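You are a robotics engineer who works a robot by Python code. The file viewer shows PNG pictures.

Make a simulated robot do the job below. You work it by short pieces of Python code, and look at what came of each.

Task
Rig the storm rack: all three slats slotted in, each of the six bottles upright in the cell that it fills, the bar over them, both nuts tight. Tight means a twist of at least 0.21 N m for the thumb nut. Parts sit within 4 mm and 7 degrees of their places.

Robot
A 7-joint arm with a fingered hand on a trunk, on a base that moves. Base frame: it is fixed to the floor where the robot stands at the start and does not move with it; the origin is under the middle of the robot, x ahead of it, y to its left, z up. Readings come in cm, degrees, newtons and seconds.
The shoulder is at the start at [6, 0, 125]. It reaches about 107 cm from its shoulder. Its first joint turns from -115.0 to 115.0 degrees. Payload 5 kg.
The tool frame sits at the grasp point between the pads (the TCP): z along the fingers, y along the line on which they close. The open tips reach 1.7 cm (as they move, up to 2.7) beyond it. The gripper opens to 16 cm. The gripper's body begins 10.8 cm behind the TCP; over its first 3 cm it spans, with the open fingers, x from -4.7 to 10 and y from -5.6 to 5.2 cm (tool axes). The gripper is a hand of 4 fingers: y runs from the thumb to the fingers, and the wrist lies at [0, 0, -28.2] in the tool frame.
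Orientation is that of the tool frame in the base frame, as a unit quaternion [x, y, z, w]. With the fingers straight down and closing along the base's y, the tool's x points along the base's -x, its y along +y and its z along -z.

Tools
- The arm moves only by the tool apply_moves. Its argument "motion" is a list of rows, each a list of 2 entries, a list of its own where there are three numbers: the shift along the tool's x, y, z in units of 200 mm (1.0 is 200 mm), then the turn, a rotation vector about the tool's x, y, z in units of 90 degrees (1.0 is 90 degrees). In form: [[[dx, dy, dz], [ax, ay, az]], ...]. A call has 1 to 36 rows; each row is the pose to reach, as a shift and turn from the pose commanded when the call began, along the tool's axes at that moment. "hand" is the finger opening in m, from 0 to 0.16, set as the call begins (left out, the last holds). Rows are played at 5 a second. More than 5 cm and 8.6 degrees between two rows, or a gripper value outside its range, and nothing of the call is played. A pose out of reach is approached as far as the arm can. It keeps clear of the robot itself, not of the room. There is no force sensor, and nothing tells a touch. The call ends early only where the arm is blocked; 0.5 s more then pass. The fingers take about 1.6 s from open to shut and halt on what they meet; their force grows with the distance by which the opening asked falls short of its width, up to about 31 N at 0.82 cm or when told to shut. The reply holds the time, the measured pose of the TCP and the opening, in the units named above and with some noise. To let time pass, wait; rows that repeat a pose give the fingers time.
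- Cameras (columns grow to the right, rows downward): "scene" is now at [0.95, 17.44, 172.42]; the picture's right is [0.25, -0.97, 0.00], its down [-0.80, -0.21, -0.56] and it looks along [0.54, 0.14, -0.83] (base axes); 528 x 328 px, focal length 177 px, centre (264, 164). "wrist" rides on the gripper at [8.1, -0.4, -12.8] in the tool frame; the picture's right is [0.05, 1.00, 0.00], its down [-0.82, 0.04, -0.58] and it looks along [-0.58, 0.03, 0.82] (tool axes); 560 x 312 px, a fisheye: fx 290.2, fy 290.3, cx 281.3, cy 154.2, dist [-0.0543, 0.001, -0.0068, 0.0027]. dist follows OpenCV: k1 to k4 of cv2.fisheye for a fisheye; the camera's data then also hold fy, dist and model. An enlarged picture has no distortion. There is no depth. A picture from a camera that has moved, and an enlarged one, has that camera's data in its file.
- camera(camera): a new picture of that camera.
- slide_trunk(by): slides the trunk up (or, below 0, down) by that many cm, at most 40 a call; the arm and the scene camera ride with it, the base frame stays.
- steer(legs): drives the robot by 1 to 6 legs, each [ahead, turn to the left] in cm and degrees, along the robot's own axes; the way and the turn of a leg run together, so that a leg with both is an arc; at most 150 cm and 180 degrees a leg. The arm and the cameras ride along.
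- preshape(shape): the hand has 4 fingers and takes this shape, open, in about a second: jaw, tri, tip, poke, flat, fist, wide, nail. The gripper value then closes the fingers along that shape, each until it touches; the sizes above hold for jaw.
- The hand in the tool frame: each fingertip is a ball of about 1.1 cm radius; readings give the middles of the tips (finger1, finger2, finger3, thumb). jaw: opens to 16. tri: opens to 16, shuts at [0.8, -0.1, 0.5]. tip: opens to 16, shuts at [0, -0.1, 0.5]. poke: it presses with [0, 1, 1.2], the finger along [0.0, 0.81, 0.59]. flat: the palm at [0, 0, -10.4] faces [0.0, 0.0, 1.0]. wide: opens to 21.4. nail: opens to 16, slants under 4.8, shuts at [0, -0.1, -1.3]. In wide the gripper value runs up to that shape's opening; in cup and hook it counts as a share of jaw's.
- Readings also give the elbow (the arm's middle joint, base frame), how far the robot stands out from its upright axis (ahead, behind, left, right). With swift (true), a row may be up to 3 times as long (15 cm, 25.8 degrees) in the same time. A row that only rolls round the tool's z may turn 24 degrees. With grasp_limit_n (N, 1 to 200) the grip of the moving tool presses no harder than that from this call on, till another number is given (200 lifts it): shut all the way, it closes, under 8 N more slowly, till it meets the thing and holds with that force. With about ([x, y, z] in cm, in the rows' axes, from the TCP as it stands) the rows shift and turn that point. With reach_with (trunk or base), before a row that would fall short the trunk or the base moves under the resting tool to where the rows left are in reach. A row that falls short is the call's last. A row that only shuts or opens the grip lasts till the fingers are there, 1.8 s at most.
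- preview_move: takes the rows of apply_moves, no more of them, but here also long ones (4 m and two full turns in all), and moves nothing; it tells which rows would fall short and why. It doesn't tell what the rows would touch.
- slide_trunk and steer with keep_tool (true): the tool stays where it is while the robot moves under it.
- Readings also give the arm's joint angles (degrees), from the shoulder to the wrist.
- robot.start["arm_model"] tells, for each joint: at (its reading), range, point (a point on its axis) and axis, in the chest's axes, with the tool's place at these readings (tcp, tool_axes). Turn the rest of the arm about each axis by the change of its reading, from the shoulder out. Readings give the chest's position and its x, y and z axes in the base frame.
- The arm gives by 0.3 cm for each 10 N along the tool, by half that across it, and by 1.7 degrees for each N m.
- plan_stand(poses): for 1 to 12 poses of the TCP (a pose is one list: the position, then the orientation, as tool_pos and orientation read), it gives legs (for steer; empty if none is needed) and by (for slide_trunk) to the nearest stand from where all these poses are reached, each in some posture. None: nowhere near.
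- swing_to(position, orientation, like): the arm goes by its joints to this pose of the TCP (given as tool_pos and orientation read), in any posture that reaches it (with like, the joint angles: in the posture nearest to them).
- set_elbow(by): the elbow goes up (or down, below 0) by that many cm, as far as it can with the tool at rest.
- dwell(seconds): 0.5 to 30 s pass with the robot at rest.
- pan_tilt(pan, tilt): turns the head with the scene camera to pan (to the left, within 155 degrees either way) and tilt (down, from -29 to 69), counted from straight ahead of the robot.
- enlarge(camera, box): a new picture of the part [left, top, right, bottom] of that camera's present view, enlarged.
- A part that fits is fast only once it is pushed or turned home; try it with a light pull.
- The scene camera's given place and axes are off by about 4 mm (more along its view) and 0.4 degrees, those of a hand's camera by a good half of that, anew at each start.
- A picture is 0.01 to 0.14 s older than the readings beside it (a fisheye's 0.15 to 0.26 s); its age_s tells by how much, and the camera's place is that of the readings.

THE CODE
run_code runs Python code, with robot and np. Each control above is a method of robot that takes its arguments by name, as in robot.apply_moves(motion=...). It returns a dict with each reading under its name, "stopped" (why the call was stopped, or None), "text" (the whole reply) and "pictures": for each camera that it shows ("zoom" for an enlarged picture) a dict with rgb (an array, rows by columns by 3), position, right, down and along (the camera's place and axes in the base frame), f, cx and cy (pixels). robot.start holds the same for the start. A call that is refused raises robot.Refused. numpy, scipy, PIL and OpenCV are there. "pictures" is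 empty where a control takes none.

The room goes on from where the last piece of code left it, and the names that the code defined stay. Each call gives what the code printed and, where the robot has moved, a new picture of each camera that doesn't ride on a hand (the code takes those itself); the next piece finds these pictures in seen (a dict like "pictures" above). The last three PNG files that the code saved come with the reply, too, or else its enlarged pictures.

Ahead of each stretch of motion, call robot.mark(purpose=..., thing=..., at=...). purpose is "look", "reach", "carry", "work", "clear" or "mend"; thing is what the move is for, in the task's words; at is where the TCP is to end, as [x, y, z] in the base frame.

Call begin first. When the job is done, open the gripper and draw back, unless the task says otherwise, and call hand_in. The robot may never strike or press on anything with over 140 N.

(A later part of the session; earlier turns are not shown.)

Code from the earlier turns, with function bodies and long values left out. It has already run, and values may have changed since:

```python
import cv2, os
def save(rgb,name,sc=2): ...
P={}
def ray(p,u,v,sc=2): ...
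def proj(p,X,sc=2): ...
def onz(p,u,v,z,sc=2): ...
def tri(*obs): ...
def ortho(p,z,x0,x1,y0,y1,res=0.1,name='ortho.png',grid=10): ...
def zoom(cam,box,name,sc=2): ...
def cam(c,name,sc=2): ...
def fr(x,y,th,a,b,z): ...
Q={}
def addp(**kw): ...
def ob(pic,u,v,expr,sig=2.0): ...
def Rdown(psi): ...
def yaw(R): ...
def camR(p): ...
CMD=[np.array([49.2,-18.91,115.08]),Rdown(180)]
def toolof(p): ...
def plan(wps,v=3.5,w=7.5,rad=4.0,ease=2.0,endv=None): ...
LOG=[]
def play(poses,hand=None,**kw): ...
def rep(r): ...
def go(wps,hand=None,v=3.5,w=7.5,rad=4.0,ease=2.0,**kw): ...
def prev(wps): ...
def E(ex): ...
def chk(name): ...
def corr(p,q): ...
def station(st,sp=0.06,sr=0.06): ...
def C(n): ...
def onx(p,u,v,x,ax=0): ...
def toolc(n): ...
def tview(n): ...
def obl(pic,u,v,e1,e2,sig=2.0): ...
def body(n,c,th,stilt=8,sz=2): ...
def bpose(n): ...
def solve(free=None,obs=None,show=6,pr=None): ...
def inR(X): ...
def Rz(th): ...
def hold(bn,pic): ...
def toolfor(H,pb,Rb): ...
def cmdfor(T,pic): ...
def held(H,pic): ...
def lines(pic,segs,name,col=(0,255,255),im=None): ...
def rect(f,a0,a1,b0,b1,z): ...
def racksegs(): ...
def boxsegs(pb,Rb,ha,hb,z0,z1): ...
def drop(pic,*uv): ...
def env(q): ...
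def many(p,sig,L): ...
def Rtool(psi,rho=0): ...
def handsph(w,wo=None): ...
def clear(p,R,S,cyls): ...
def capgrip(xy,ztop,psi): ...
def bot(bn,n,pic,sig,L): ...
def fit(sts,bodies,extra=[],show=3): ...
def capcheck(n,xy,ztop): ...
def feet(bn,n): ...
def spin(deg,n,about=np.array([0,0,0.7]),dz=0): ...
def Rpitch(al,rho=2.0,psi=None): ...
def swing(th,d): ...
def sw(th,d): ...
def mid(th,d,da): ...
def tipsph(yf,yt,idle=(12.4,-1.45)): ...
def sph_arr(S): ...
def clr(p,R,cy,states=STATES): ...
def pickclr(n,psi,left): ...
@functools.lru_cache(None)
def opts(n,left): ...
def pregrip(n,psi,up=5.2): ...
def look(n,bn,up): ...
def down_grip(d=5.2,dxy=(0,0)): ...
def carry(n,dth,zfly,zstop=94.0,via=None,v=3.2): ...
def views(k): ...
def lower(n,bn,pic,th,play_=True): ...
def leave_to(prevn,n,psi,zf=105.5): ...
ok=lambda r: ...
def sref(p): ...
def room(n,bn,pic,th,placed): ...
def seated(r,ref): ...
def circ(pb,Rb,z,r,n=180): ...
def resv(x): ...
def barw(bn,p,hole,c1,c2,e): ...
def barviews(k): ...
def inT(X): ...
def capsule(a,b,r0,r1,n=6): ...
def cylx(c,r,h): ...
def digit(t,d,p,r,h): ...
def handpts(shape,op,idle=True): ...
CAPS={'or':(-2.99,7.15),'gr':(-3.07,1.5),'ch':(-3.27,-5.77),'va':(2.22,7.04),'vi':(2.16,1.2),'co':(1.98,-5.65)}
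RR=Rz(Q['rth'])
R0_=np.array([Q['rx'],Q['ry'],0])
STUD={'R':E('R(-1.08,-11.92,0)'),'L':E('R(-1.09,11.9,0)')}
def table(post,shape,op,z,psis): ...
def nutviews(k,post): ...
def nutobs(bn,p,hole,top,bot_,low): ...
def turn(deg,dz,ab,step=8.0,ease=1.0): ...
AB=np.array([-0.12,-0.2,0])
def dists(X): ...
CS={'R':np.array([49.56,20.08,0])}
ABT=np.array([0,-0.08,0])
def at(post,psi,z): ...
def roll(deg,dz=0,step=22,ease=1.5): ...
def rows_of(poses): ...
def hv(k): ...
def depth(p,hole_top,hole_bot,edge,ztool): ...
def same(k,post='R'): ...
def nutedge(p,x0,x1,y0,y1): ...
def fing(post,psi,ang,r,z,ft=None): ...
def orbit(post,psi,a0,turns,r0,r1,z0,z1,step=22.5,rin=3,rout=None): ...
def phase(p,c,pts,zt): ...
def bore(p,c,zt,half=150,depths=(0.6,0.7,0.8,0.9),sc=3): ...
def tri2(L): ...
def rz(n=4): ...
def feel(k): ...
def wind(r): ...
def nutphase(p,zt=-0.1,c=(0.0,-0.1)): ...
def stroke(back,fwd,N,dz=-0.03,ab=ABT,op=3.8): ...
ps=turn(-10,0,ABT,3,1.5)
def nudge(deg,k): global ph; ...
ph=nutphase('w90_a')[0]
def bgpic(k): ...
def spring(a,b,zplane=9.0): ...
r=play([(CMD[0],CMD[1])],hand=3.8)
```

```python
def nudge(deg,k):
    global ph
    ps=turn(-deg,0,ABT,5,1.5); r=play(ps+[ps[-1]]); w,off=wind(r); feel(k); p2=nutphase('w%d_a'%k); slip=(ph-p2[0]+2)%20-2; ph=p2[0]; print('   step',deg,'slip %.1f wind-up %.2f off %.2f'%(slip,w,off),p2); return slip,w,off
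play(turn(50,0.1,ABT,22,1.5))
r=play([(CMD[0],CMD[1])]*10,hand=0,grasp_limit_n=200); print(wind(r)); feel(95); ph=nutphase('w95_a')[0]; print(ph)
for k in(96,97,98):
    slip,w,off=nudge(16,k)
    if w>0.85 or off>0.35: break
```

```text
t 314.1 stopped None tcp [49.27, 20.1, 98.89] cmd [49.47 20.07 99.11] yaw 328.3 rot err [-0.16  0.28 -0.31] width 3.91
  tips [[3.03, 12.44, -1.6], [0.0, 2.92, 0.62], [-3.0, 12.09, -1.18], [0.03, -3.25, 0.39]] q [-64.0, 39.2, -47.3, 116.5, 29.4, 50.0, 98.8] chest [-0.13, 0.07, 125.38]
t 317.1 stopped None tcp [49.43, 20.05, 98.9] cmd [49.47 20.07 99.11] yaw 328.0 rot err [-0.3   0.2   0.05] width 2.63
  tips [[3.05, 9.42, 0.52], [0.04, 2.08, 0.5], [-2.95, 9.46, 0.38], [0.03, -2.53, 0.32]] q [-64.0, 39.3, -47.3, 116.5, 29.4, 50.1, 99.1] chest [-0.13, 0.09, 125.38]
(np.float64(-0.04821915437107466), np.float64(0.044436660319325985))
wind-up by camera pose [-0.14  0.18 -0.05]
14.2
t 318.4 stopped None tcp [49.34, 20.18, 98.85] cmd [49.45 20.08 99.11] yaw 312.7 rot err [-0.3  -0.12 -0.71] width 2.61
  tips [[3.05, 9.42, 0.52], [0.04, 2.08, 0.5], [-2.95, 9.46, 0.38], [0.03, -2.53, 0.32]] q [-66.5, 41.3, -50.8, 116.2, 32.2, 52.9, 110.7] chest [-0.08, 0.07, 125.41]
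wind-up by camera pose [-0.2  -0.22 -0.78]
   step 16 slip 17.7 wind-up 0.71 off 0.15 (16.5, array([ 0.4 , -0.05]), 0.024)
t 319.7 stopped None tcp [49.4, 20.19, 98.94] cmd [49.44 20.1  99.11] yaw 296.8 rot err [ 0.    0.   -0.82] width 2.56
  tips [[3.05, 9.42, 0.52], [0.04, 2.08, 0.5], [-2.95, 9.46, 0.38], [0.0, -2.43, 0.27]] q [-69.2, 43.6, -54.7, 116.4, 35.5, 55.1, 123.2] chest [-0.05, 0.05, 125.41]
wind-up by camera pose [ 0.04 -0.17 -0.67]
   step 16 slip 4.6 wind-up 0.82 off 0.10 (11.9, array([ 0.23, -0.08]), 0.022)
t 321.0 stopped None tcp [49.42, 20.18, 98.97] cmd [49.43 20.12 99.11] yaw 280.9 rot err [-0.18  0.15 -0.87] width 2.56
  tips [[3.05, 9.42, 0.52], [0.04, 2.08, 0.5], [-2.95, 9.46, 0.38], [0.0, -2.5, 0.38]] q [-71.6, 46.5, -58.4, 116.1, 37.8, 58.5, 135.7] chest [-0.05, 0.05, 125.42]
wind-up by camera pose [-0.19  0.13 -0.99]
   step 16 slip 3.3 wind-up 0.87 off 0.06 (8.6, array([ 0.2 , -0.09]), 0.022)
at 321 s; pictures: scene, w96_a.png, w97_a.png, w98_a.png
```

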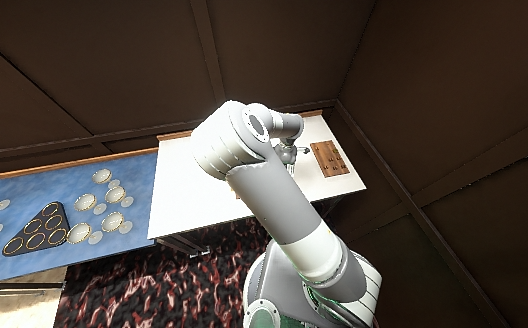

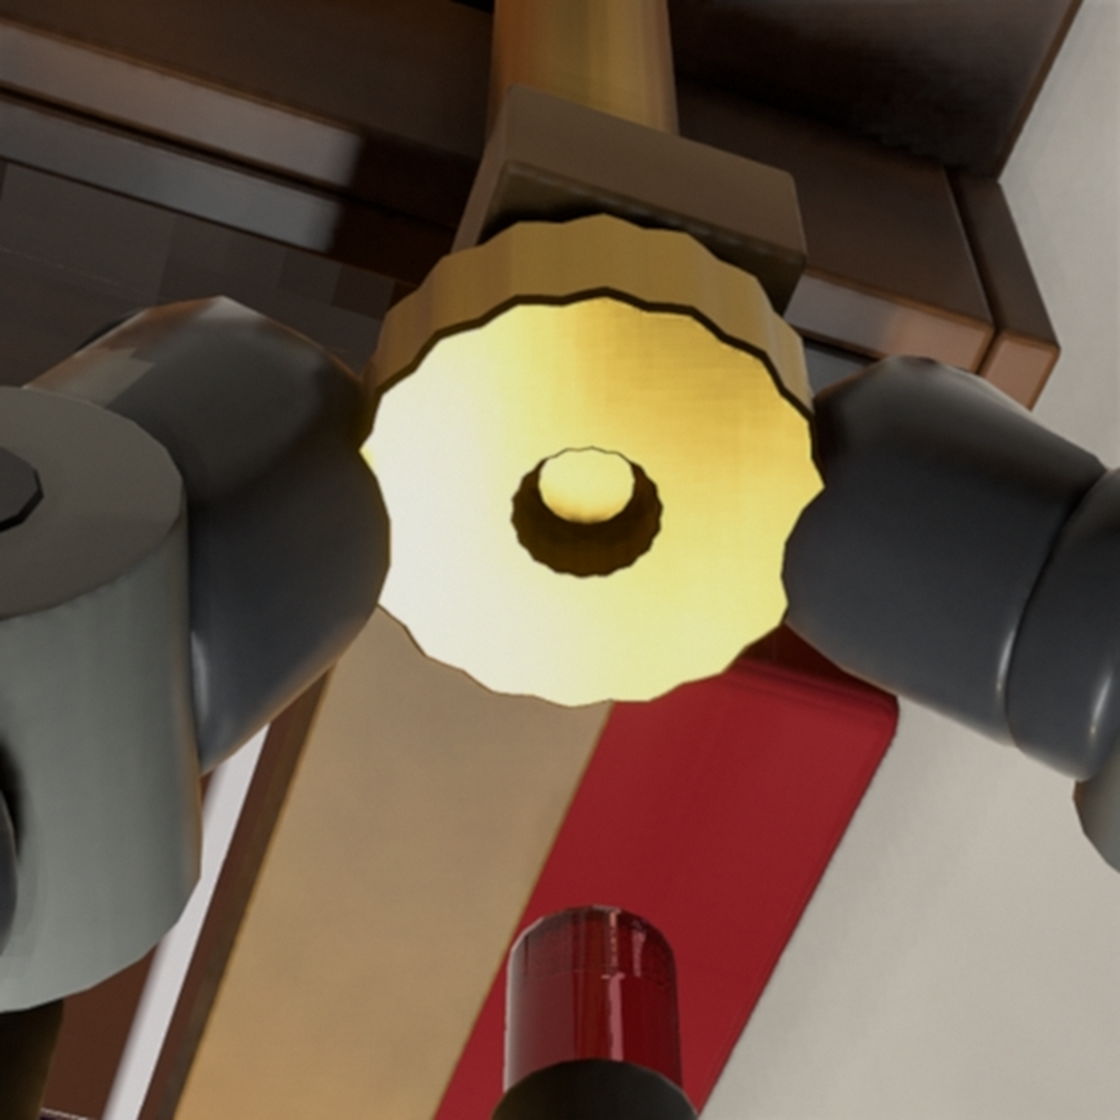

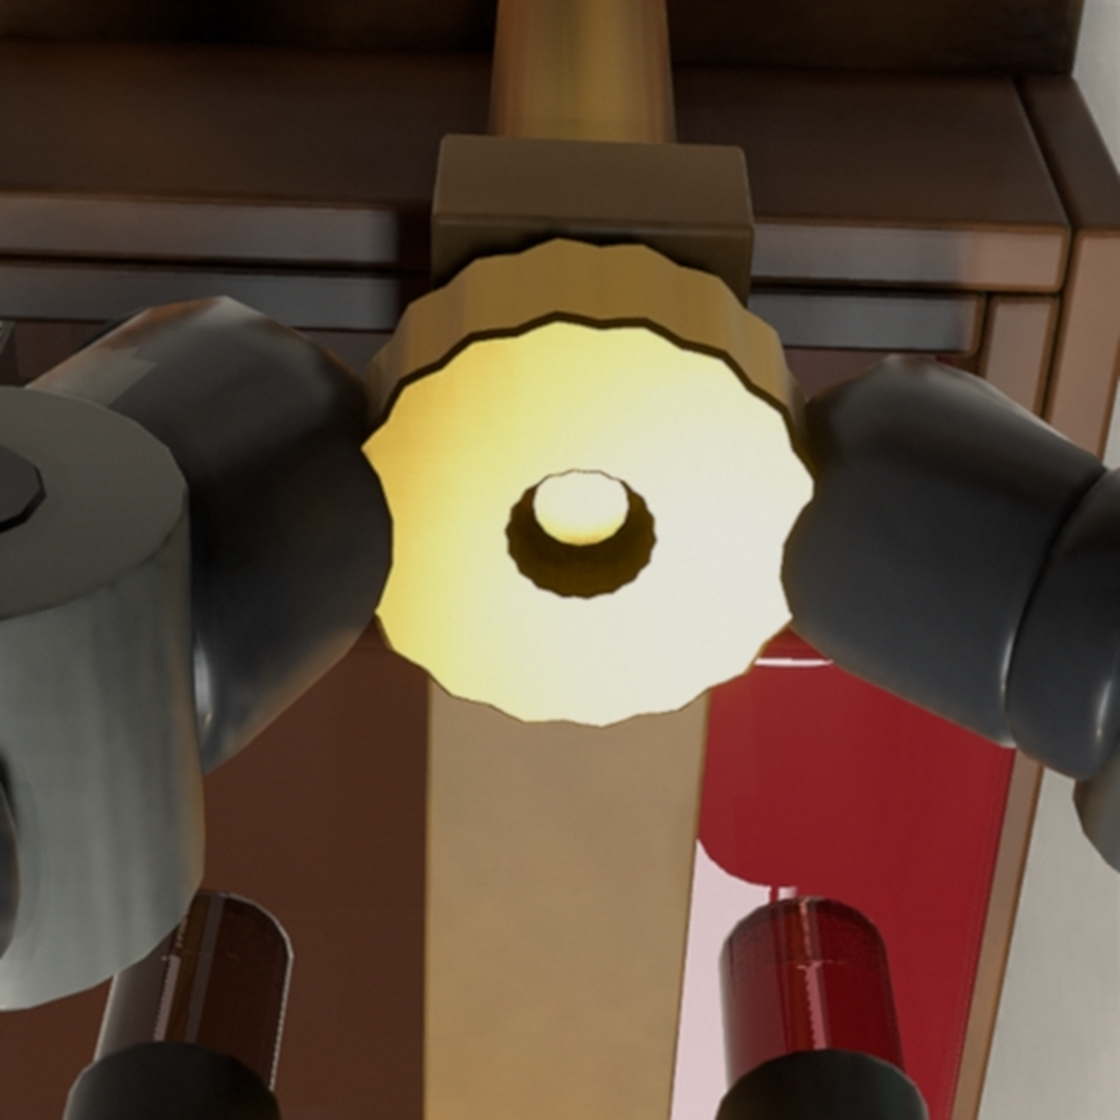

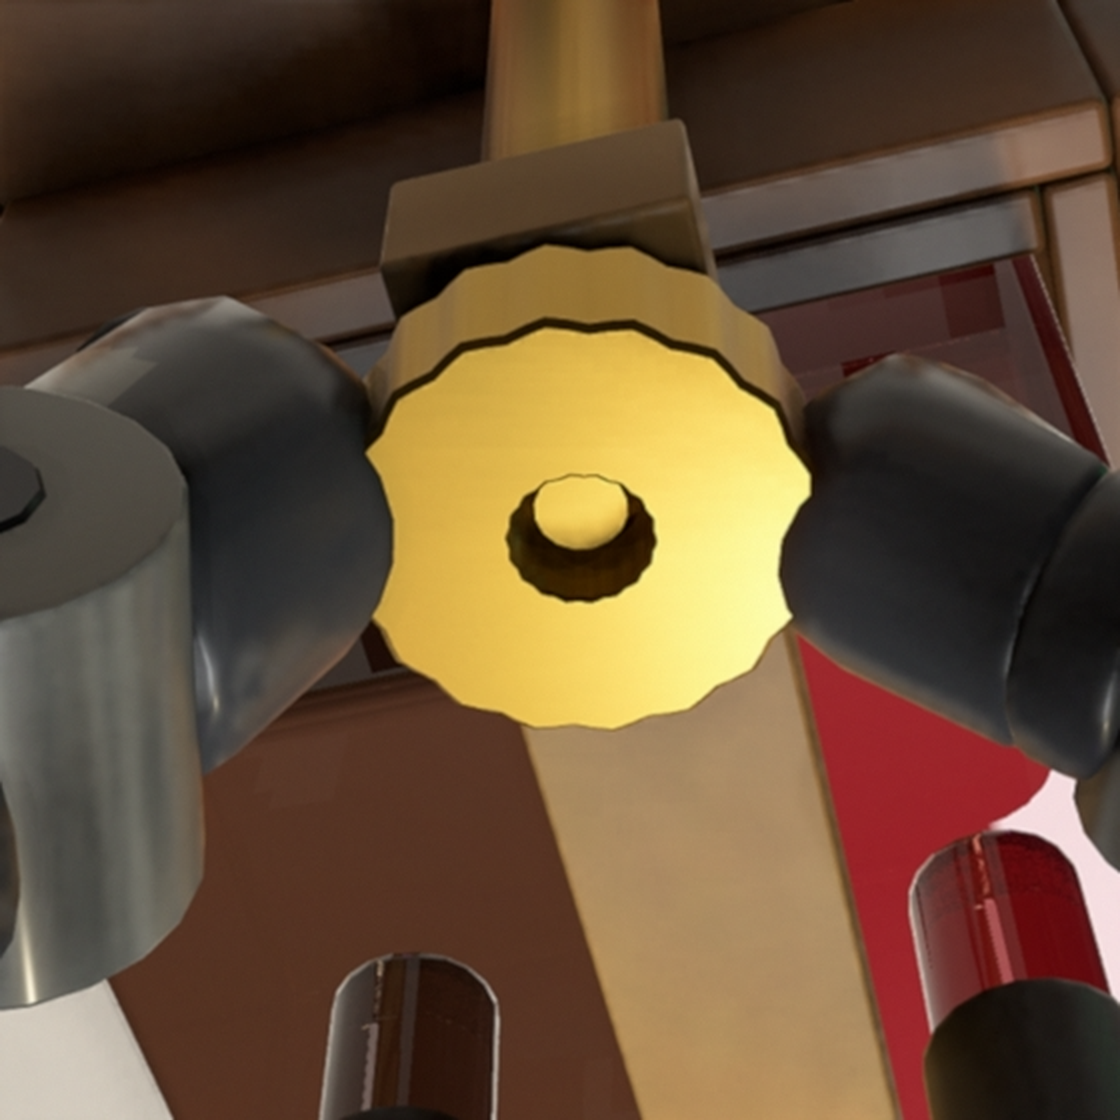

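```python
import inspect
print(CMD[0], yaw(CMD[1]) if 'yaw' in globals() else None)
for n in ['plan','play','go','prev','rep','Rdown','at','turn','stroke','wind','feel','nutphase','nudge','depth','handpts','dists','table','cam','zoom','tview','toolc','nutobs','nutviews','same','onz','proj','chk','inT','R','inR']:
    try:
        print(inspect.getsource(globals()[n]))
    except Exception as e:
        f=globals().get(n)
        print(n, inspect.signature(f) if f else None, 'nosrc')
print(STUD, CS, ABT, AB)
```

```text
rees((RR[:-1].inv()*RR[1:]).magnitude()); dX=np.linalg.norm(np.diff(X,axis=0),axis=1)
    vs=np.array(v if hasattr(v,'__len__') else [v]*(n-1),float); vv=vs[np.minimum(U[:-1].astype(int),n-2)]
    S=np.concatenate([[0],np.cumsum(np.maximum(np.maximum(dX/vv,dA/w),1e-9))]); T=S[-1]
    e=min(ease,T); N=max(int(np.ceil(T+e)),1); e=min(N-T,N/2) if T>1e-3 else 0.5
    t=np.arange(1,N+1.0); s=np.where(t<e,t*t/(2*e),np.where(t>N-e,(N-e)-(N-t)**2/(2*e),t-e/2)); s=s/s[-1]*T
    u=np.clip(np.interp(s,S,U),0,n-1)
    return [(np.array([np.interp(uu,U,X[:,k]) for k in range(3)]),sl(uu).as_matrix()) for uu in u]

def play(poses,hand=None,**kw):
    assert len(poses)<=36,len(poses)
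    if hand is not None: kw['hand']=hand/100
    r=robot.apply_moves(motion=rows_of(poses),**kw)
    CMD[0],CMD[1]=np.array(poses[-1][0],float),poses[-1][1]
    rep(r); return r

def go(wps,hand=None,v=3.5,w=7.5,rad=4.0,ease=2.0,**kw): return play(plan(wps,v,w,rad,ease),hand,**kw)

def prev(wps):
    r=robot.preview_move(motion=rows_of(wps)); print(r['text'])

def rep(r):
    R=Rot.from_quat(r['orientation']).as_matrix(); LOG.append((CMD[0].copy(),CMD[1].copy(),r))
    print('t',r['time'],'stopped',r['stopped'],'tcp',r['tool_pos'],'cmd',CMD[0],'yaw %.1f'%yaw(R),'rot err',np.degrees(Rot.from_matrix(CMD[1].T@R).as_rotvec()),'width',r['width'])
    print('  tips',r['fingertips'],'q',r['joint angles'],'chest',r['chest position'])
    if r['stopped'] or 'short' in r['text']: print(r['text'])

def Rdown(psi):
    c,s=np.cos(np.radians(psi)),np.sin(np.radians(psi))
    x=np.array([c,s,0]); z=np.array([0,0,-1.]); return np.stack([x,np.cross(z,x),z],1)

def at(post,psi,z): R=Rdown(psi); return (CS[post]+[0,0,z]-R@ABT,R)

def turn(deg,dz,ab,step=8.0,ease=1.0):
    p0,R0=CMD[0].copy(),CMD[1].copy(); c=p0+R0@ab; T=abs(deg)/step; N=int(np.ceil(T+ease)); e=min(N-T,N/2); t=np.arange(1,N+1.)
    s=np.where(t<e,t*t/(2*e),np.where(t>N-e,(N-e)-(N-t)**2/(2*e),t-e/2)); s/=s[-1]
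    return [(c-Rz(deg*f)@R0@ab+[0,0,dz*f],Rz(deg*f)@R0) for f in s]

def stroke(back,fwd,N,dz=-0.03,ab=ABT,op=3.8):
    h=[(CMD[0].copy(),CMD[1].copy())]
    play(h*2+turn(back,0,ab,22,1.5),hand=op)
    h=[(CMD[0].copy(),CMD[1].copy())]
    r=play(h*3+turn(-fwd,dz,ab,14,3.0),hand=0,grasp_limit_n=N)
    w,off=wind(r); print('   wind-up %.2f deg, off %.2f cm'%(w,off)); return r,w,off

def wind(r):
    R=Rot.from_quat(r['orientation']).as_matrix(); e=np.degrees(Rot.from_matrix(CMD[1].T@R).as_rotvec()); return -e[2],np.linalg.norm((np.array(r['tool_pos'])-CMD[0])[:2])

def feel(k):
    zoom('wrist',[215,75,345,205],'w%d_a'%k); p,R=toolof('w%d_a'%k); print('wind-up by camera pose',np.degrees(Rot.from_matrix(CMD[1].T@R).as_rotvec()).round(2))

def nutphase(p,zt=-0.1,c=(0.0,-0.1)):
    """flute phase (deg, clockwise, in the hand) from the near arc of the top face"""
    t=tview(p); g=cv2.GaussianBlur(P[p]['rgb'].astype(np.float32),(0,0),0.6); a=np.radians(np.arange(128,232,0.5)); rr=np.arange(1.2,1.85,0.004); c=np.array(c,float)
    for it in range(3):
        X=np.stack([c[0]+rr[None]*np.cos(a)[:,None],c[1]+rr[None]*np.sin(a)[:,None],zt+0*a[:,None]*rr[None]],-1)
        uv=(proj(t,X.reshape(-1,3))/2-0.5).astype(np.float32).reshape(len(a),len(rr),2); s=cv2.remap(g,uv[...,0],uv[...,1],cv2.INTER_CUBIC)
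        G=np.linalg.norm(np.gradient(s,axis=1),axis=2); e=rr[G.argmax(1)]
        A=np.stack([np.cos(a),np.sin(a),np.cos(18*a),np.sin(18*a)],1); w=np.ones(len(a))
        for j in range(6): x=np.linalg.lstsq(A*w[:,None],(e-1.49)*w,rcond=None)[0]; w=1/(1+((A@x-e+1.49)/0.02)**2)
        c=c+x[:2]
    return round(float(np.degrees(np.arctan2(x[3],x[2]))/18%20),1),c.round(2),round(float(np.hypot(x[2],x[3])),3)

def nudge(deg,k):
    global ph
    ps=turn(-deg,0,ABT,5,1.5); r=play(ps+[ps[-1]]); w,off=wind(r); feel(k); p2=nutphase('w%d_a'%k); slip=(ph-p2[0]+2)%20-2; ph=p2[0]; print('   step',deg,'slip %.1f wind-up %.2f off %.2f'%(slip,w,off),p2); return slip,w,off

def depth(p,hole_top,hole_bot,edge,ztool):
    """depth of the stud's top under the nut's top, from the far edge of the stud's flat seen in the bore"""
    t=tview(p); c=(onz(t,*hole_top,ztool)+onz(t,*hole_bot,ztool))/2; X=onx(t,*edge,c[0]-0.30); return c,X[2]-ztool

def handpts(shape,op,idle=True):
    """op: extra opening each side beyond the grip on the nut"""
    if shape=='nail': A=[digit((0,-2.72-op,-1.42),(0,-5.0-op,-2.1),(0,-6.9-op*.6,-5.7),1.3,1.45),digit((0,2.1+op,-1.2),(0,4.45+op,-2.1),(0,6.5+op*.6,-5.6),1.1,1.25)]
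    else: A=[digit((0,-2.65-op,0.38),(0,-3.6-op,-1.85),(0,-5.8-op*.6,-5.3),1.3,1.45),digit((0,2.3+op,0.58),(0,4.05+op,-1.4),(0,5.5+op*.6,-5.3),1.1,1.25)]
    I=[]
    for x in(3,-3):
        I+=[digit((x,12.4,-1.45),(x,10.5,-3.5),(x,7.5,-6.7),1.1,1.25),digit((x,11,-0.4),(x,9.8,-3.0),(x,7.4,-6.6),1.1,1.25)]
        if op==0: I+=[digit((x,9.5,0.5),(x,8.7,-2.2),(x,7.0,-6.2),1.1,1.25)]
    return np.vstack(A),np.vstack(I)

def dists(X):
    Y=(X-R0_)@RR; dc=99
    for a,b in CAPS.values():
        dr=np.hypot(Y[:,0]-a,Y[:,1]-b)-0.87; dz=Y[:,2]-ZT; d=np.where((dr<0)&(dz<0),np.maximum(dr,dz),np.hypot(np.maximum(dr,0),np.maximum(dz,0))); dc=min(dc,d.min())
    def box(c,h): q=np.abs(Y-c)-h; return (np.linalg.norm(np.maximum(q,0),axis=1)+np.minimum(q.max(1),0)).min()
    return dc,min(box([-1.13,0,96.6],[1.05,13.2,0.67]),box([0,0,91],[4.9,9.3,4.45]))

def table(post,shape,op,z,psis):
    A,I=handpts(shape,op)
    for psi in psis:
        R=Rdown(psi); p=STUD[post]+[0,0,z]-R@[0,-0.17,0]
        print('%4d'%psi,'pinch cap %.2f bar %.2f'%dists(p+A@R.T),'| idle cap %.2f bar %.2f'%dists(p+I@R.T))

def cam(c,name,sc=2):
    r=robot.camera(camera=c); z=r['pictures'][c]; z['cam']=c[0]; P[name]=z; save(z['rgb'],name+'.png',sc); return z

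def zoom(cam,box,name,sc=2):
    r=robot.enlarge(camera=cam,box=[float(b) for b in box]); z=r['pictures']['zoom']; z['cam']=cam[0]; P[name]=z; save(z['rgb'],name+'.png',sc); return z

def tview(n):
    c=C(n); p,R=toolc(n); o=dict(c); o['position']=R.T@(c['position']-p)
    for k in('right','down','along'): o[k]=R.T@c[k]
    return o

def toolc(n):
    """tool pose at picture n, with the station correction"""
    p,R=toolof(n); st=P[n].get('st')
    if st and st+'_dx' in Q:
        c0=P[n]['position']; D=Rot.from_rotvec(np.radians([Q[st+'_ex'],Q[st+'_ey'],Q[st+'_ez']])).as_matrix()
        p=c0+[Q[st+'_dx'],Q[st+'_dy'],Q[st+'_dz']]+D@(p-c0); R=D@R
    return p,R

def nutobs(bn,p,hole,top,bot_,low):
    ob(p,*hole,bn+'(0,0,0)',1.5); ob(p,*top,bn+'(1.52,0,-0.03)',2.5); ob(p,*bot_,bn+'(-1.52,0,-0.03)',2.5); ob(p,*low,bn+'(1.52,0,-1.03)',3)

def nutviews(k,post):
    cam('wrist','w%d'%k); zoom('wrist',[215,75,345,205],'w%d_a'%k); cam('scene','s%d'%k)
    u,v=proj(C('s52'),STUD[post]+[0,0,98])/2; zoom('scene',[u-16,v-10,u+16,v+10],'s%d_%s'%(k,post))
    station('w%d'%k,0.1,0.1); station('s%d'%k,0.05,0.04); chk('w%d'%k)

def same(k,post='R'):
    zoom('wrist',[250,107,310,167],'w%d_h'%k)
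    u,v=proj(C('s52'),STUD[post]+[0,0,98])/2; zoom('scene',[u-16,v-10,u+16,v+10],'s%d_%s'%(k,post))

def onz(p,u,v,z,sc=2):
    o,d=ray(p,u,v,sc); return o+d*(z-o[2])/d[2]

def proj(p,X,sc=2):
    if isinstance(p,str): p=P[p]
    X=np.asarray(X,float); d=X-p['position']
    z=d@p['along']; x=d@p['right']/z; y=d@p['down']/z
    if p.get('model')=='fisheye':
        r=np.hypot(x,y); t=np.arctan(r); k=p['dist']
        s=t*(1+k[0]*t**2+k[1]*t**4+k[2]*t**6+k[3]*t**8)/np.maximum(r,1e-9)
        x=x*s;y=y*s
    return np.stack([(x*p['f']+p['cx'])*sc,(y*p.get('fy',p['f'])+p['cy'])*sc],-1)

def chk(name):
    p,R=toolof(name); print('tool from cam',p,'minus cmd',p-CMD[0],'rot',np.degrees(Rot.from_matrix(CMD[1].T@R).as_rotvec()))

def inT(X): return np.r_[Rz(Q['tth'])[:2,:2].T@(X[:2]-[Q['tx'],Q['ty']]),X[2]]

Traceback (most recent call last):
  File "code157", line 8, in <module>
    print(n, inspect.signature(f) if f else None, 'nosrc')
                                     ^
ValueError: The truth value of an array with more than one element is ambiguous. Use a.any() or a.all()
at 321 s; pictures: none, as the robot has not moved
```

```python
print(CMD[0], yaw(CMD[1]))
print(STUD, CS, ABT, AB, R0_, RR)
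print({k:round(v,2) for k,v in Q.items() if k.startswith(('n1','n2','t','r'))})
print(LOG[-1][2]['text'])
cam('scene','s99'); 
u,v=proj(C('s52'),np.array([77.15,-7.84,88.5]))/2; print(u,v)
zoom('scene',[u-45,v-28,u+45,v+28],'s99_n2')
zoom('scene',[222,135,298,202],'s99_rack')
```

```text
[49.43 20.12 99.11] 280.0
{'R': array([49.5 , 20.19,  0.  ]), 'L': array([38.36, 41.25,  0.  ])} {'R': array([49.46, 20.11,  0.  ])} [ 0.   -0.08  0.  ] [-0.12 -0.2   0.  ] [44.88 31.24  0.  ] [[ 0.88 -0.47  0.  ]
 [ 0.47  0.88  0.  ]
 [ 0.    0.    1.  ]]
{'rx': np.float64(44.88), 'ry': np.float64(31.24), 'rth': np.float64(27.85), 'tx': np.float64(72.15), 'ty': np.float64(-4.48), 'tth': np.float64(26.4), 'ts': np.float64(0.59), 'n1x': np.float64(79.39), 'n1y': np.float64(-1.48), 'n2x': np.float64(77.15), 'n2y': np.float64(-7.84)}
time: 321.0
tool_pos: [49.42, 20.18, 98.97]
orientation: [0.771, -0.637, 0.0, 0.002]
width: 2.56
shape: tip
fingertips: [[3.05, 9.42, 0.52], [0.04, 2.08, 0.5], [-2.95, 9.46, 0.38], [0.0, -2.5, 0.38]]
joint angles: [-71.6, 46.5, -58.4, 116.1, 37.8, 58.5, 135.7]
elbow: [18.58, 26.76, 149.97]
joints allow a turn about the tool's z of: [80.0, -360.0]
trunk travel left (down, up): [-85.9, 13.1]
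robot x, y, heading: [-0.09, 0.15, 0.1]
stands out: [57.6, 30.2, 35.2, 34.5]
chest position: [-0.05, 0.05, 125.42]
chest axes: [[1.0, 0.0, -0.0001], [0.0, 1.0, -0.0005], [0.0001, 0.0005, 1.0]]
head pan, tilt: [14.4, 56.1]
335.6223643702699 150.54763521103698
at 321 s; pictures: s99.png, s99_n2.png, s99_rack.png
```

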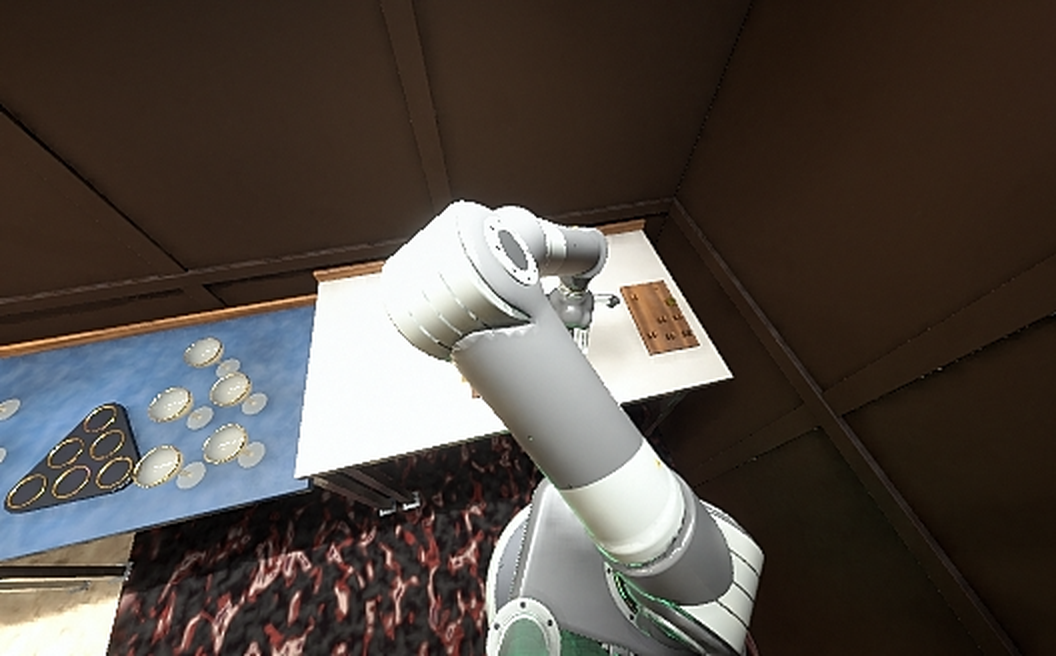

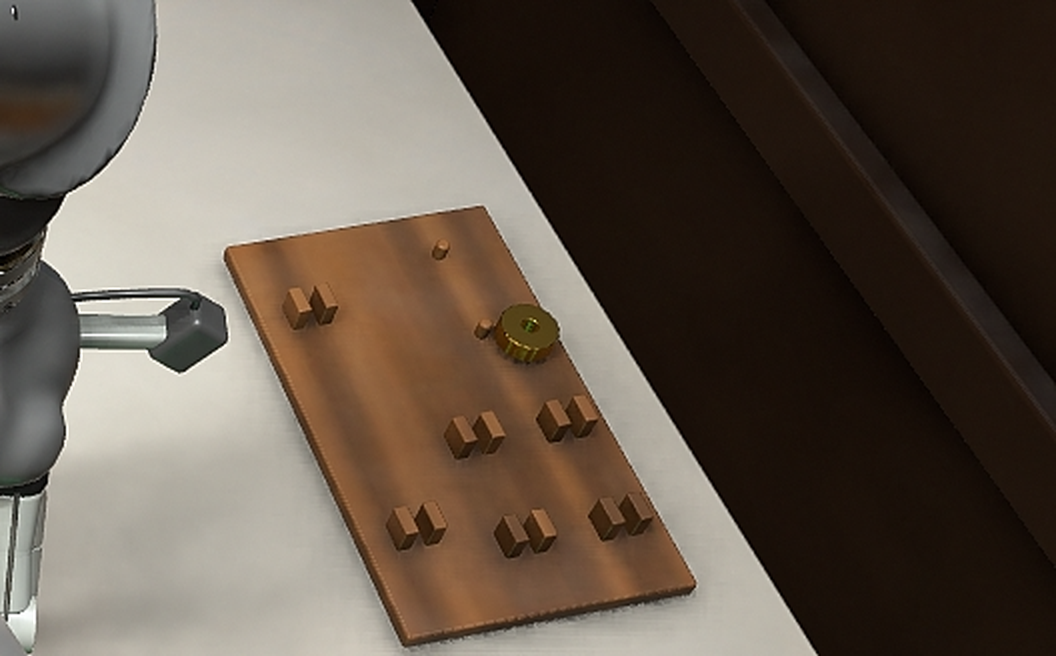

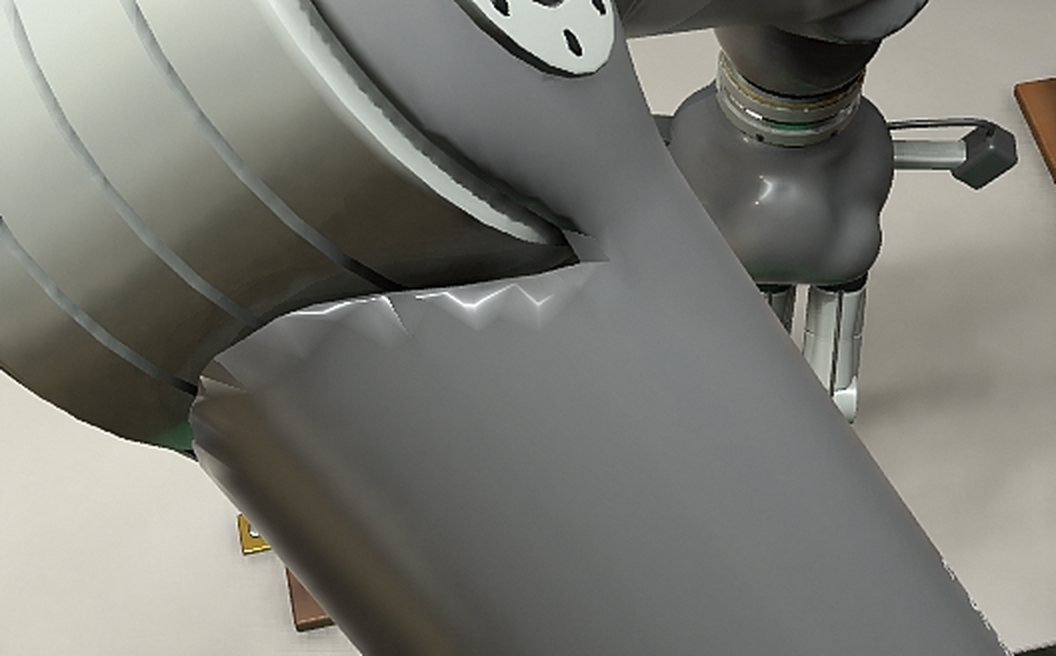

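```python
for nm,(u,v),z in [('table FR',(733,376),86),('table BR',(641,229),86),('upstand R',(645,219),89),('table FL',(296,477),86)]:
    X=onz('s99',u,v,z); print(nm,X,inT(X))
for z in (80,86,90,95,100):
    print(z,'rail corner',inT(onz('s99',673,200,z)),'rail R',inT(onz('s99',815,390,z)),'rail back',inT(onz('s99',300,262,z)))
print('floor',inT(onz('s99',672,478,0)),inT(onz('s99',655,440,0)))
for nm,(u,v) in dict(l1=(293,291),l2=(322,287),l3=(457,421),l4=(486,416),l5=(550,404),l6=(579,400),l7=(399,510),l8=(428,506),peg=(484,324),peg2=(441,245)).items(): print(nm,inT(onz('s99_n2',u,v,88.5)))
print('nut',onz('s99_n2',528,324,88.78),inT(onz('s99_n2',528,324,88.78)))
print([inT(onz('s99_n2',u,v,87.15)) for u,v in[(225,248),(484,207),(696,584),(405,640)]])
print(CAPS)
print('nail'); table('L','nail',0.0,97.65,range(180,50,-10)); table('L','nail',0.4,97.65,range(180,50,-10))
print('tip'); table('L','tip',0.0,99.3,range(200,20,-10)); table('L','tip',0.4,99.3,range(200,20,-10))
```

```text
table FR [ 55.94 -25.58  86.  ] [-23.9  -11.69  86.  ]
table BR [109.44   2.96  86.  ] [36.71 -9.91 86.  ]
upstand R [111.43   2.48  89.  ] [ 38.28 -11.23  89.  ]
table FL [ 4.1  73.26 86.  ] [-26.39  99.88  86.  ]
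80 rail corner [ 57.12 -34.07  80.  ] rail R [-30.59 -36.4   80.  ] rail back [ 51.87 112.75  80.  ]
86 rail corner [ 49.91 -28.52  86.  ] rail R [-32.11 -30.71  86.  ] rail back [ 45.   108.76  86.  ]
90 rail corner [ 45.1  -24.83  90.  ] rail R [-33.12 -26.91  90.  ] rail back [ 40.42 106.11  90.  ]
95 rail corner [ 39.09 -20.21  95.  ] rail R [-34.39 -22.17  95.  ] rail back [ 34.7  102.79  95.  ]
100 rail corner [ 33.09 -15.59 100.  ] rail R [-35.65 -17.42 100.  ] rail back [ 28.97  99.47 100.  ]
floor [-35.12 -20.08   0.  ] [-17.34 -19.45   0.  ]
l1 [ 6.69  6.22 88.5 ]
l2 [ 6.62  4.64 88.5 ]
l3 [-2.89  1.28 88.5 ]
l4 [-2.91 -0.27 88.5 ]
l5 [-2.88 -3.72 88.5 ]
l6 [-2.95 -5.26 88.5 ]
l7 [-7.28  6.21 88.5 ]
l8 [-7.35  4.74 88.5 ]
peg [ 2.57 -2.61 88.5 ]
peg2 [ 8.02 -2.61 88.5 ]
nut [75.93 -7.79 88.78] [ 1.92 -4.64 88.78]
[array([11.23,  7.98, 87.15]), array([11.07, -6.87, 87.15]), array([-13.49,  -6.82,  87.15]), array([-13.48,   8.1 ,  87.15])]
{'or': (-2.99, 7.15), 'gr': (-3.07, 1.5), 'ch': (-3.27, -5.77), 'va': (2.22, 7.04), 'vi': (2.16, 1.2), 'co': (1.98, -5.65)}
nail
 180 pinch cap -0.66 bar 0.52 | idle cap 8.71 bar 6.71
 170 pinch cap -0.78 bar 0.58 | idle cap 7.91 bar 6.76
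 160 pinch cap -0.07 bar 0.67 | idle cap 7.08 bar 6.66
 150 pinch cap 0.69 bar 0.73 | idle cap 6.25 bar 5.58
 140 pinch cap 1.36 bar 0.83 | idle cap 5.44 bar 4.53
 130 pinch cap 2.00 bar 0.89 | idle cap 4.67 bar 3.66
 120 pinch cap 2.53 bar 0.92 | idle cap 3.79 bar 3.08
 110 pinch cap 2.24 bar 0.93 | idle cap 2.92 bar 2.52
 100 pinch cap 1.49 bar 0.89 | idle cap 2.15 bar 1.78
  90 pinch cap 0.63 bar 0.78 | idle cap 1.62 bar 0.97
  80 pinch cap -0.31 bar 0.68 | idle cap 1.29 bar 0.61
  70 pinch cap -0.44 bar 0.58 | idle cap -0.28 bar 0.61
  60 pinch cap -0.43 bar 0.51 | idle cap -0.84 bar 0.48
 180 pinch cap -0.78 bar 0.55 | idle cap 9.24 bar 7.94
 170 pinch cap -0.82 bar 0.65 | idle cap 8.44 bar 7.97
 160 pinch cap -0.07 bar 0.82 | idle cap 7.62 bar 7.94
 150 pinch cap 0.69 bar 0.95 | idle cap 6.80 bar 7.10
 140 pinch cap 1.39 bar 1.07 | idle cap 5.99 bar 6.18
 130 pinch cap 2.08 bar 1.17 | idle cap 5.23 bar 5.38
 120 pinch cap 2.60 bar 1.22 | idle cap 4.59 bar 4.81
 110 pinch cap 2.24 bar 1.20 | idle cap 3.94 bar 4.25
 100 pinch cap 1.49 bar 1.10 | idle cap 3.22 bar 3.46
  90 pinch cap 0.64 bar 0.99 | idle cap 2.77 bar 2.50
  80 pinch cap -0.31 bar 0.83 | idle cap 1.35 bar 1.70
  70 pinch cap -0.62 bar 0.68 | idle cap -0.15 bar 1.51
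  60 pinch cap -0.62 bar 0.53 | idle cap -0.84 bar 1.43
tip
 200 pinch cap 0.32 bar 0.36 | idle cap 10.86 bar 7.47
 190 pinch cap 0.14 bar 0.36 | idle cap 10.21 bar 7.40
 180 pinch cap 0.21 bar 0.36 | idle cap 9.51 bar 7.39
 170 pinch cap 0.35 bar 0.43 | idle cap 8.78 bar 7.43
 160 pinch cap 0.40 bar 0.53 | idle cap 8.01 bar 7.19
 150 pinch cap 0.79 bar 0.66 | idle cap 7.04 bar 6.17
 140 pinch cap 1.39 bar 0.77 | idle cap 6.05 bar 5.25
 130 pinch cap 1.95 bar 0.84 | idle cap 5.08 bar 4.47
 120 pinch cap 2.46 bar 0.88 | idle cap 4.16 bar 3.97
 110 pinch cap 2.24 bar 0.88 | idle cap 3.36 bar 3.54
 100 pinch cap 1.50 bar 0.80 | idle cap 2.73 bar 2.99
  90 pinch cap 0.70 bar 0.70 | idle cap 2.15 bar 2.45
  80 pinch cap 0.18 bar 0.63 | idle cap 1.52 bar 2.26
  70 pinch cap 0.23 bar 0.53 | idle cap -0.11 bar 2.26
  60 pinch cap 0.28 bar 0.38 | idle cap -0.78 bar 1.12
  50 pinch cap 0.17 bar 0.36 | idle cap 0.04 bar 0.44
  40 pinch cap 0.33 bar 0.36 | idle cap -0.73 bar 0.44
  30 pinch cap 0.03 bar 0.36 | idle cap -0.84 bar 1.10
 200 pinch cap -0.00 bar 0.36 | idle cap 11.41 bar 8.81
 190 pinch cap -0.14 bar 0.36 | idle cap 10.76 bar 8.74
 180 pinch cap -0.18 bar 0.39 | idle cap 10.07 bar 8.72
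 170 pinch cap 0.09 bar 0.50 | idle cap 9.34 bar 8.75
 160 pinch cap 0.29 bar 0.67 | idle cap 8.59 bar 8.72
 150 pinch cap 0.75 bar 0.85 | idle cap 7.84 bar 7.84
 140 pinch cap 1.39 bar 0.98 | idle cap 7.14 bar 6.94
 130 pinch cap 1.99 bar 1.10 | idle cap 6.37 bar 6.19
 120 pinch cap 2.53 bar 1.16 | idle cap 5.47 bar 5.69
 110 pinch cap 2.25 bar 1.12 | idle cap 4.69 bar 5.22
 100 pinch cap 1.49 bar 1.05 | idle cap 4.09 bar 4.56
  90 pinch cap 0.65 bar 0.92 | idle cap 3.58 bar 3.84
  80 pinch cap 0.03 bar 0.84 | idle cap 2.02 bar 3.27
  70 pinch cap 0.06 bar 0.62 | idle cap 0.12 bar 3.16
  60 pinch cap 0.04 bar 0.47 | idle cap -0.73 bar 2.32
  50 pinch cap 0.03 bar 0.38 | idle cap 0.04 bar 1.37
  40 pinch cap 0.19 bar 0.36 | idle cap -0.08 bar 1.34
  30 pinch cap -0.01 bar 0.36 | idle cap -0.78 bar 1.75
at 321 s; pictures: none, as the robot has not moved
```

```python
c=C('s99_n2')
print('nut',onz(c,528,324,88.78),inT(onz(c,528,324,88.78)))
OB={}
for nm,(u,v) in dict(l3=(457,421),l4=(486,416),l5=(550,404),l6=(579,400),peg=(484,324),peg2=(441,245)).items(): OB[nm]=inT(onz(c,u,v,88.5)); print(nm,OB[nm])
print('floor',inT(onz(C('s99'),672,478,0)),inT(onz(C('s99'),655,440,0)))
n2=np.array([Q['n2x'],Q['n2y'],0])
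def trayclear(psi,op,z):
    A,I=handpts('tip',op); Rr=Rdown(psi); p=n2+[0,0,z]-Rr@[0,-0.17,0]; X=np.vstack([A,I])@Rr.T+p
    Y=np.c_[(X[:,:2]-[Q['tx'],Q['ty']])@Rz(Q['tth'])[:2,:2],X[:,2]]; o={}
    for k,v in OB.items():
        h=[0.4,0.4,0.75] if k.startswith('peg') else [0.95,0.35,0.75]
        q=np.abs(Y-[v[0],v[1],87.9])-h; o[k]=round(float((np.linalg.norm(np.maximum(q,0),axis=1)+np.minimum(q.max(1),0)).min()),2)
    return o,round(Y[:,1].min(),1),round(Y[:,2].min(),2)
for psi in (66,72,78,84,90):
    print(psi,trayclear(psi,0.5,88.95),trayclear(psi,0,88.95)[0]['peg'])
PSI2=78
R2=Rdown(PSI2); hov=n2-R2@ABT
wps=[(CMD[0].copy(),CMD[1].copy()),(CMD[0]+[0,0,3.6],CMD[1].copy()),(np.array([63.5,6.0,101.0]),Rdown(0)),(hov+[0,0,95.5],R2),(hov+[0,0,91.8],R2)]
ps=plan(wps,[1.6,3.5,3.5,1.8],7.8,2.5,2.0); print(len(ps)); prev(ps)
```

```text
nut [77.22 -7.76 88.78] [ 3.08 -5.19 88.78]
l3 [-1.8   0.76 88.5 ]
l4 [-1.81 -0.79 88.5 ]
l5 [-1.76 -4.26 88.5 ]
l6 [-1.83 -5.81 88.5 ]
peg [ 3.73 -3.15 88.5 ]
peg2 [ 9.22 -3.14 88.5 ]
floor [-33.61 -20.78   0.  ] [-15.79 -20.12   0.  ]
66 ({'l3': 2.25, 'l4': 1.13, 'l5': 0.84, 'l6': 1.92, 'peg': 0.94, 'peg2': 4.52}, np.float64(-17.9), np.float64(87.28)) 0.63
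72 ({'l3': 2.17, 'l4': 1.13, 'l5': 0.54, 'l6': 1.59, 'peg': 1.18, 'peg2': 4.21}, np.float64(-17.3), np.float64(87.28)) 0.83
78 ({'l3': 2.11, 'l4': 1.21, 'l5': 0.27, 'l6': 1.27, 'peg': 1.41, 'peg2': 3.83}, np.float64(-16.5), np.float64(87.28)) 1.02
84 ({'l3': 2.22, 'l4': 1.29, 'l5': 0.03, 'l6': 0.99, 'peg': 1.58, 'peg2': 3.39}, np.float64(-15.6), np.float64(87.28)) 1.2
90 ({'l3': 2.49, 'l4': 1.29, 'l5': -0.1, 'l6': 0.66, 'peg': 1.76, 'peg2': 2.93}, np.float64(-14.6), np.float64(87.28)) 1.36
Traceback (most recent call last):
  File "code160", line 19, in <module>
    ps=plan(wps,[1.6,3.5,3.5,1.8],7.8,2.5,2.0); print(len(ps)); prev(ps)
  File "code8", line 36, in plan
    vs=np.array(v if hasattr(v,'__len__') else [v]*(n-1),float); vv=vs[np.minimum(U[:-1].astype(int),n-2)]
                                                                    ~~^^^^^^^^^^^^^^^^^^^^^^^^^^^^^^^^^^^^
IndexError: index 4 is out of bounds for axis 0 with size 4
at 321 s; pictures: none, as the robot has not moved
```

```python
PSI2=75
R2=Rdown(PSI2); hov=n2-R2@ABT
wps=[(CMD[0]+[0,0,3.6],CMD[1].copy()),(np.array([63.5,6.0,101.0]),Rdown(0)),(hov+[0,0,95.5],R2),(hov+[0,0,91.8],R2)]
ps=plan(wps,[1.6,3.5,3.5,1.8],7.8,2.5,2.0); print(len(ps)); print(np.array([np.r_[p,yaw(r)] for p,r in ps])[:8])
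pv=robot.preview_move(motion=rows_of(ps)); print(pv['text'])
if len(ps)<=36 and 'short' not in pv['text'].replace('fall short','').replace('falls short','') :
    robot.mark(purpose='clear',thing='right thumb nut',at=[float(x) for x in CMD[0]])
    play([(CMD[0].copy(),CMD[1].copy())],hand=4.0)
    cam('wrist','w100'); zoom('wrist',[215,75,345,205],'w100_a')
```

```text
26
[[ 49.43  20.12  99.45 280.  ]
 [ 49.44  20.12 100.48 280.  ]
 [ 49.8   19.76 101.93 280.  ]
 [ 50.72  18.84 102.5  287.09]
 [ 52.05  17.5  102.39 294.89]
 [ 53.42  16.12 102.23 302.69]
 [ 54.79  14.74 102.06 310.49]
 [ 56.17  13.36 101.89 318.29]]
every row is in reach
fingertips at the last pose, as now bent (base frame): [[87.1, -7.4, 91.1], [79.3, -8.4, 91.1], [85.5, -13.2, 91.2], [74.8, -7.2, 91.3]]
t 322.4 stopped None tcp [49.29, 19.97, 98.8] cmd [49.43 20.12 99.11] yaw 280.3 rot err [-0.26  0.22 -0.3 ] width 4.05
  tips [[3.07, 12.21, -1.28], [-0.01, 2.91, 0.61], [-3.05, 12.47, -1.35], [0.0, -3.3, 0.42]] q [-71.7, 46.5, -58.6, 116.2, 38.0, 58.5, 136.1] chest [0.02, -0.06, 125.38]
at 322 s; pictures: scene, w100.png, w100_a.png
```

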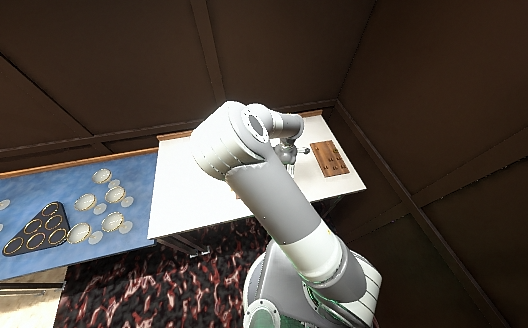

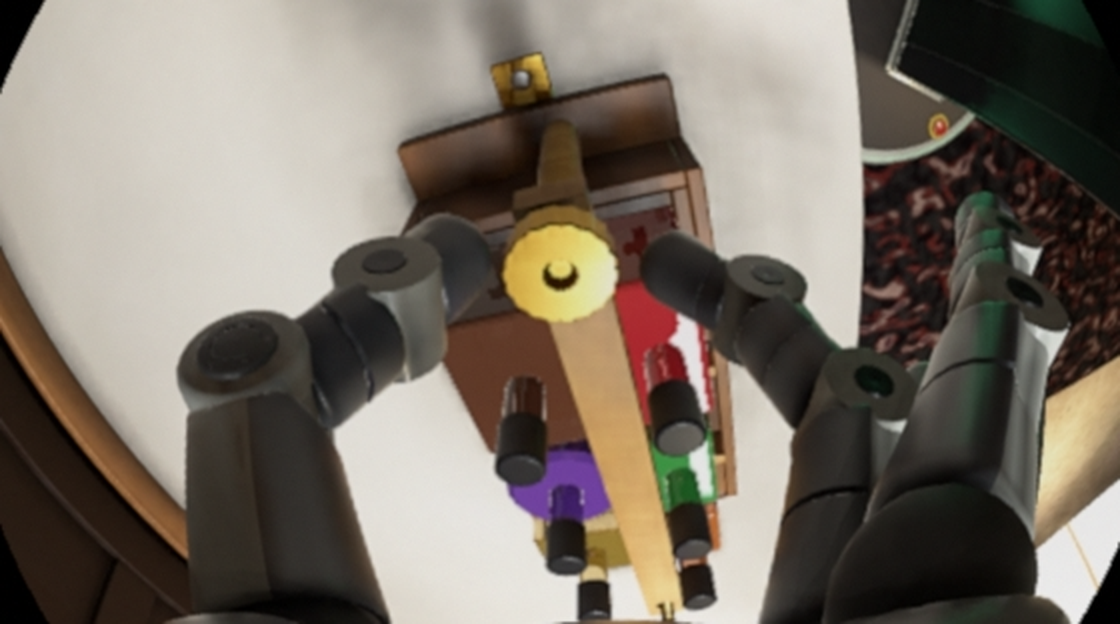

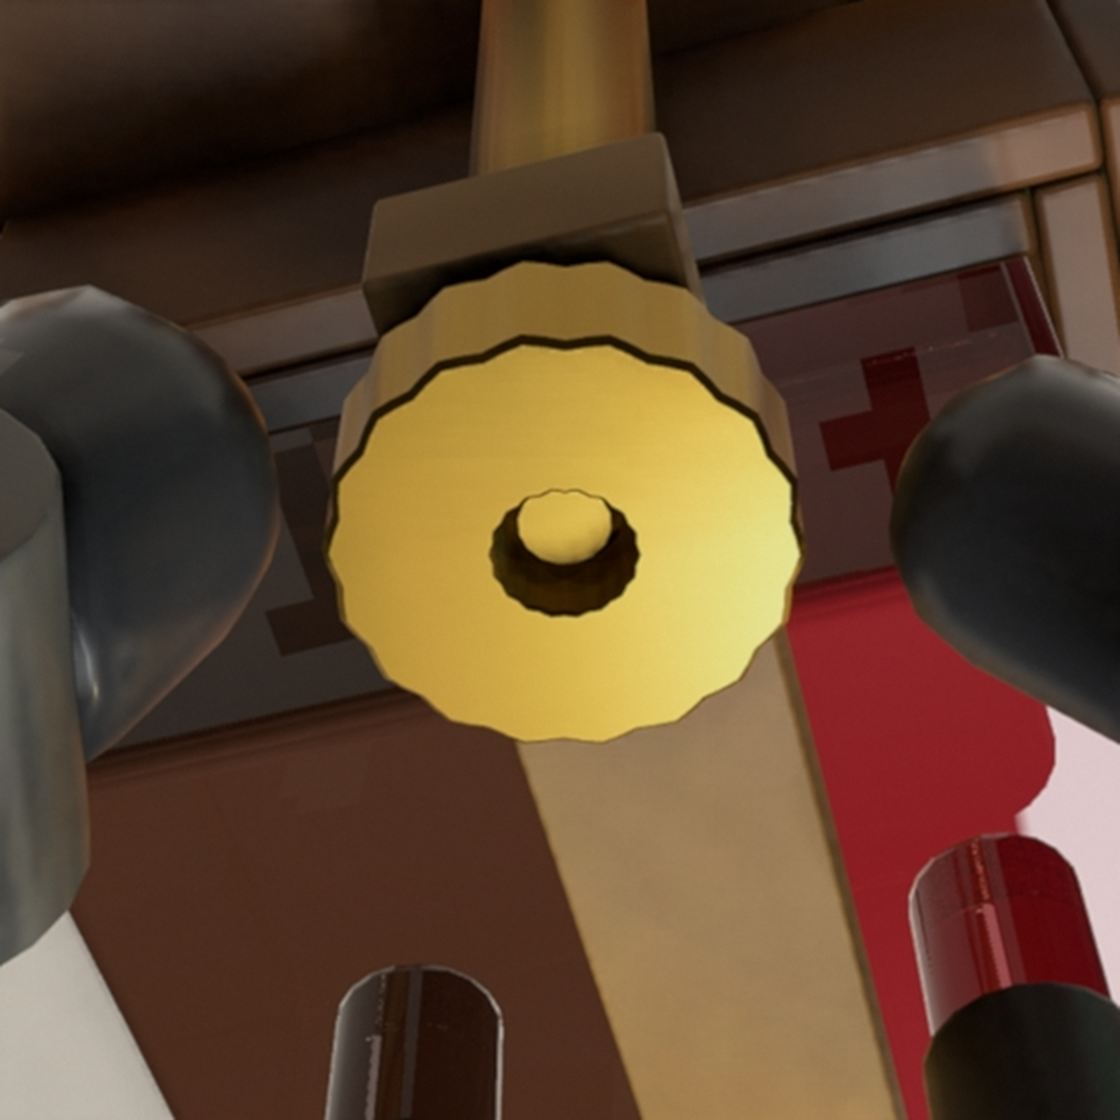

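```python
robot.mark(purpose='reach',thing='second thumb nut',at=[float(hov[0]),float(hov[1]),89.15])
play(ps)
cam('wrist','w101'); zoom('wrist',[215,75,345,205],'w101_a'); 
zoom('scene',[290,122,380,178],'s101_n2'); chk('w101')
```

```text
t 327.9 stopped None tcp [77.11, -7.93, 91.54] cmd [77.23 -7.86 91.8 ] yaw 75.0 rot err [ 0.11  0.23 -0.05] width 4.14
  tips [[2.98, 12.5, -1.52], [-0.05, 3.18, 0.64], [-3.06, 12.51, -1.48], [0.0, -3.3, 0.42]] q [-0.5, 65.8, -14.4, 58.6, -2.5, 67.3, -17.6] chest [0.02, -0.07, 125.38]
tool from cam [77.14 -7.91 91.69] minus cmd [-0.09 -0.05 -0.11] rot [-0.    0.15 -0.09]
at 328 s; pictures: scene, w101.png, w101_a.png, s101_n2.png
```

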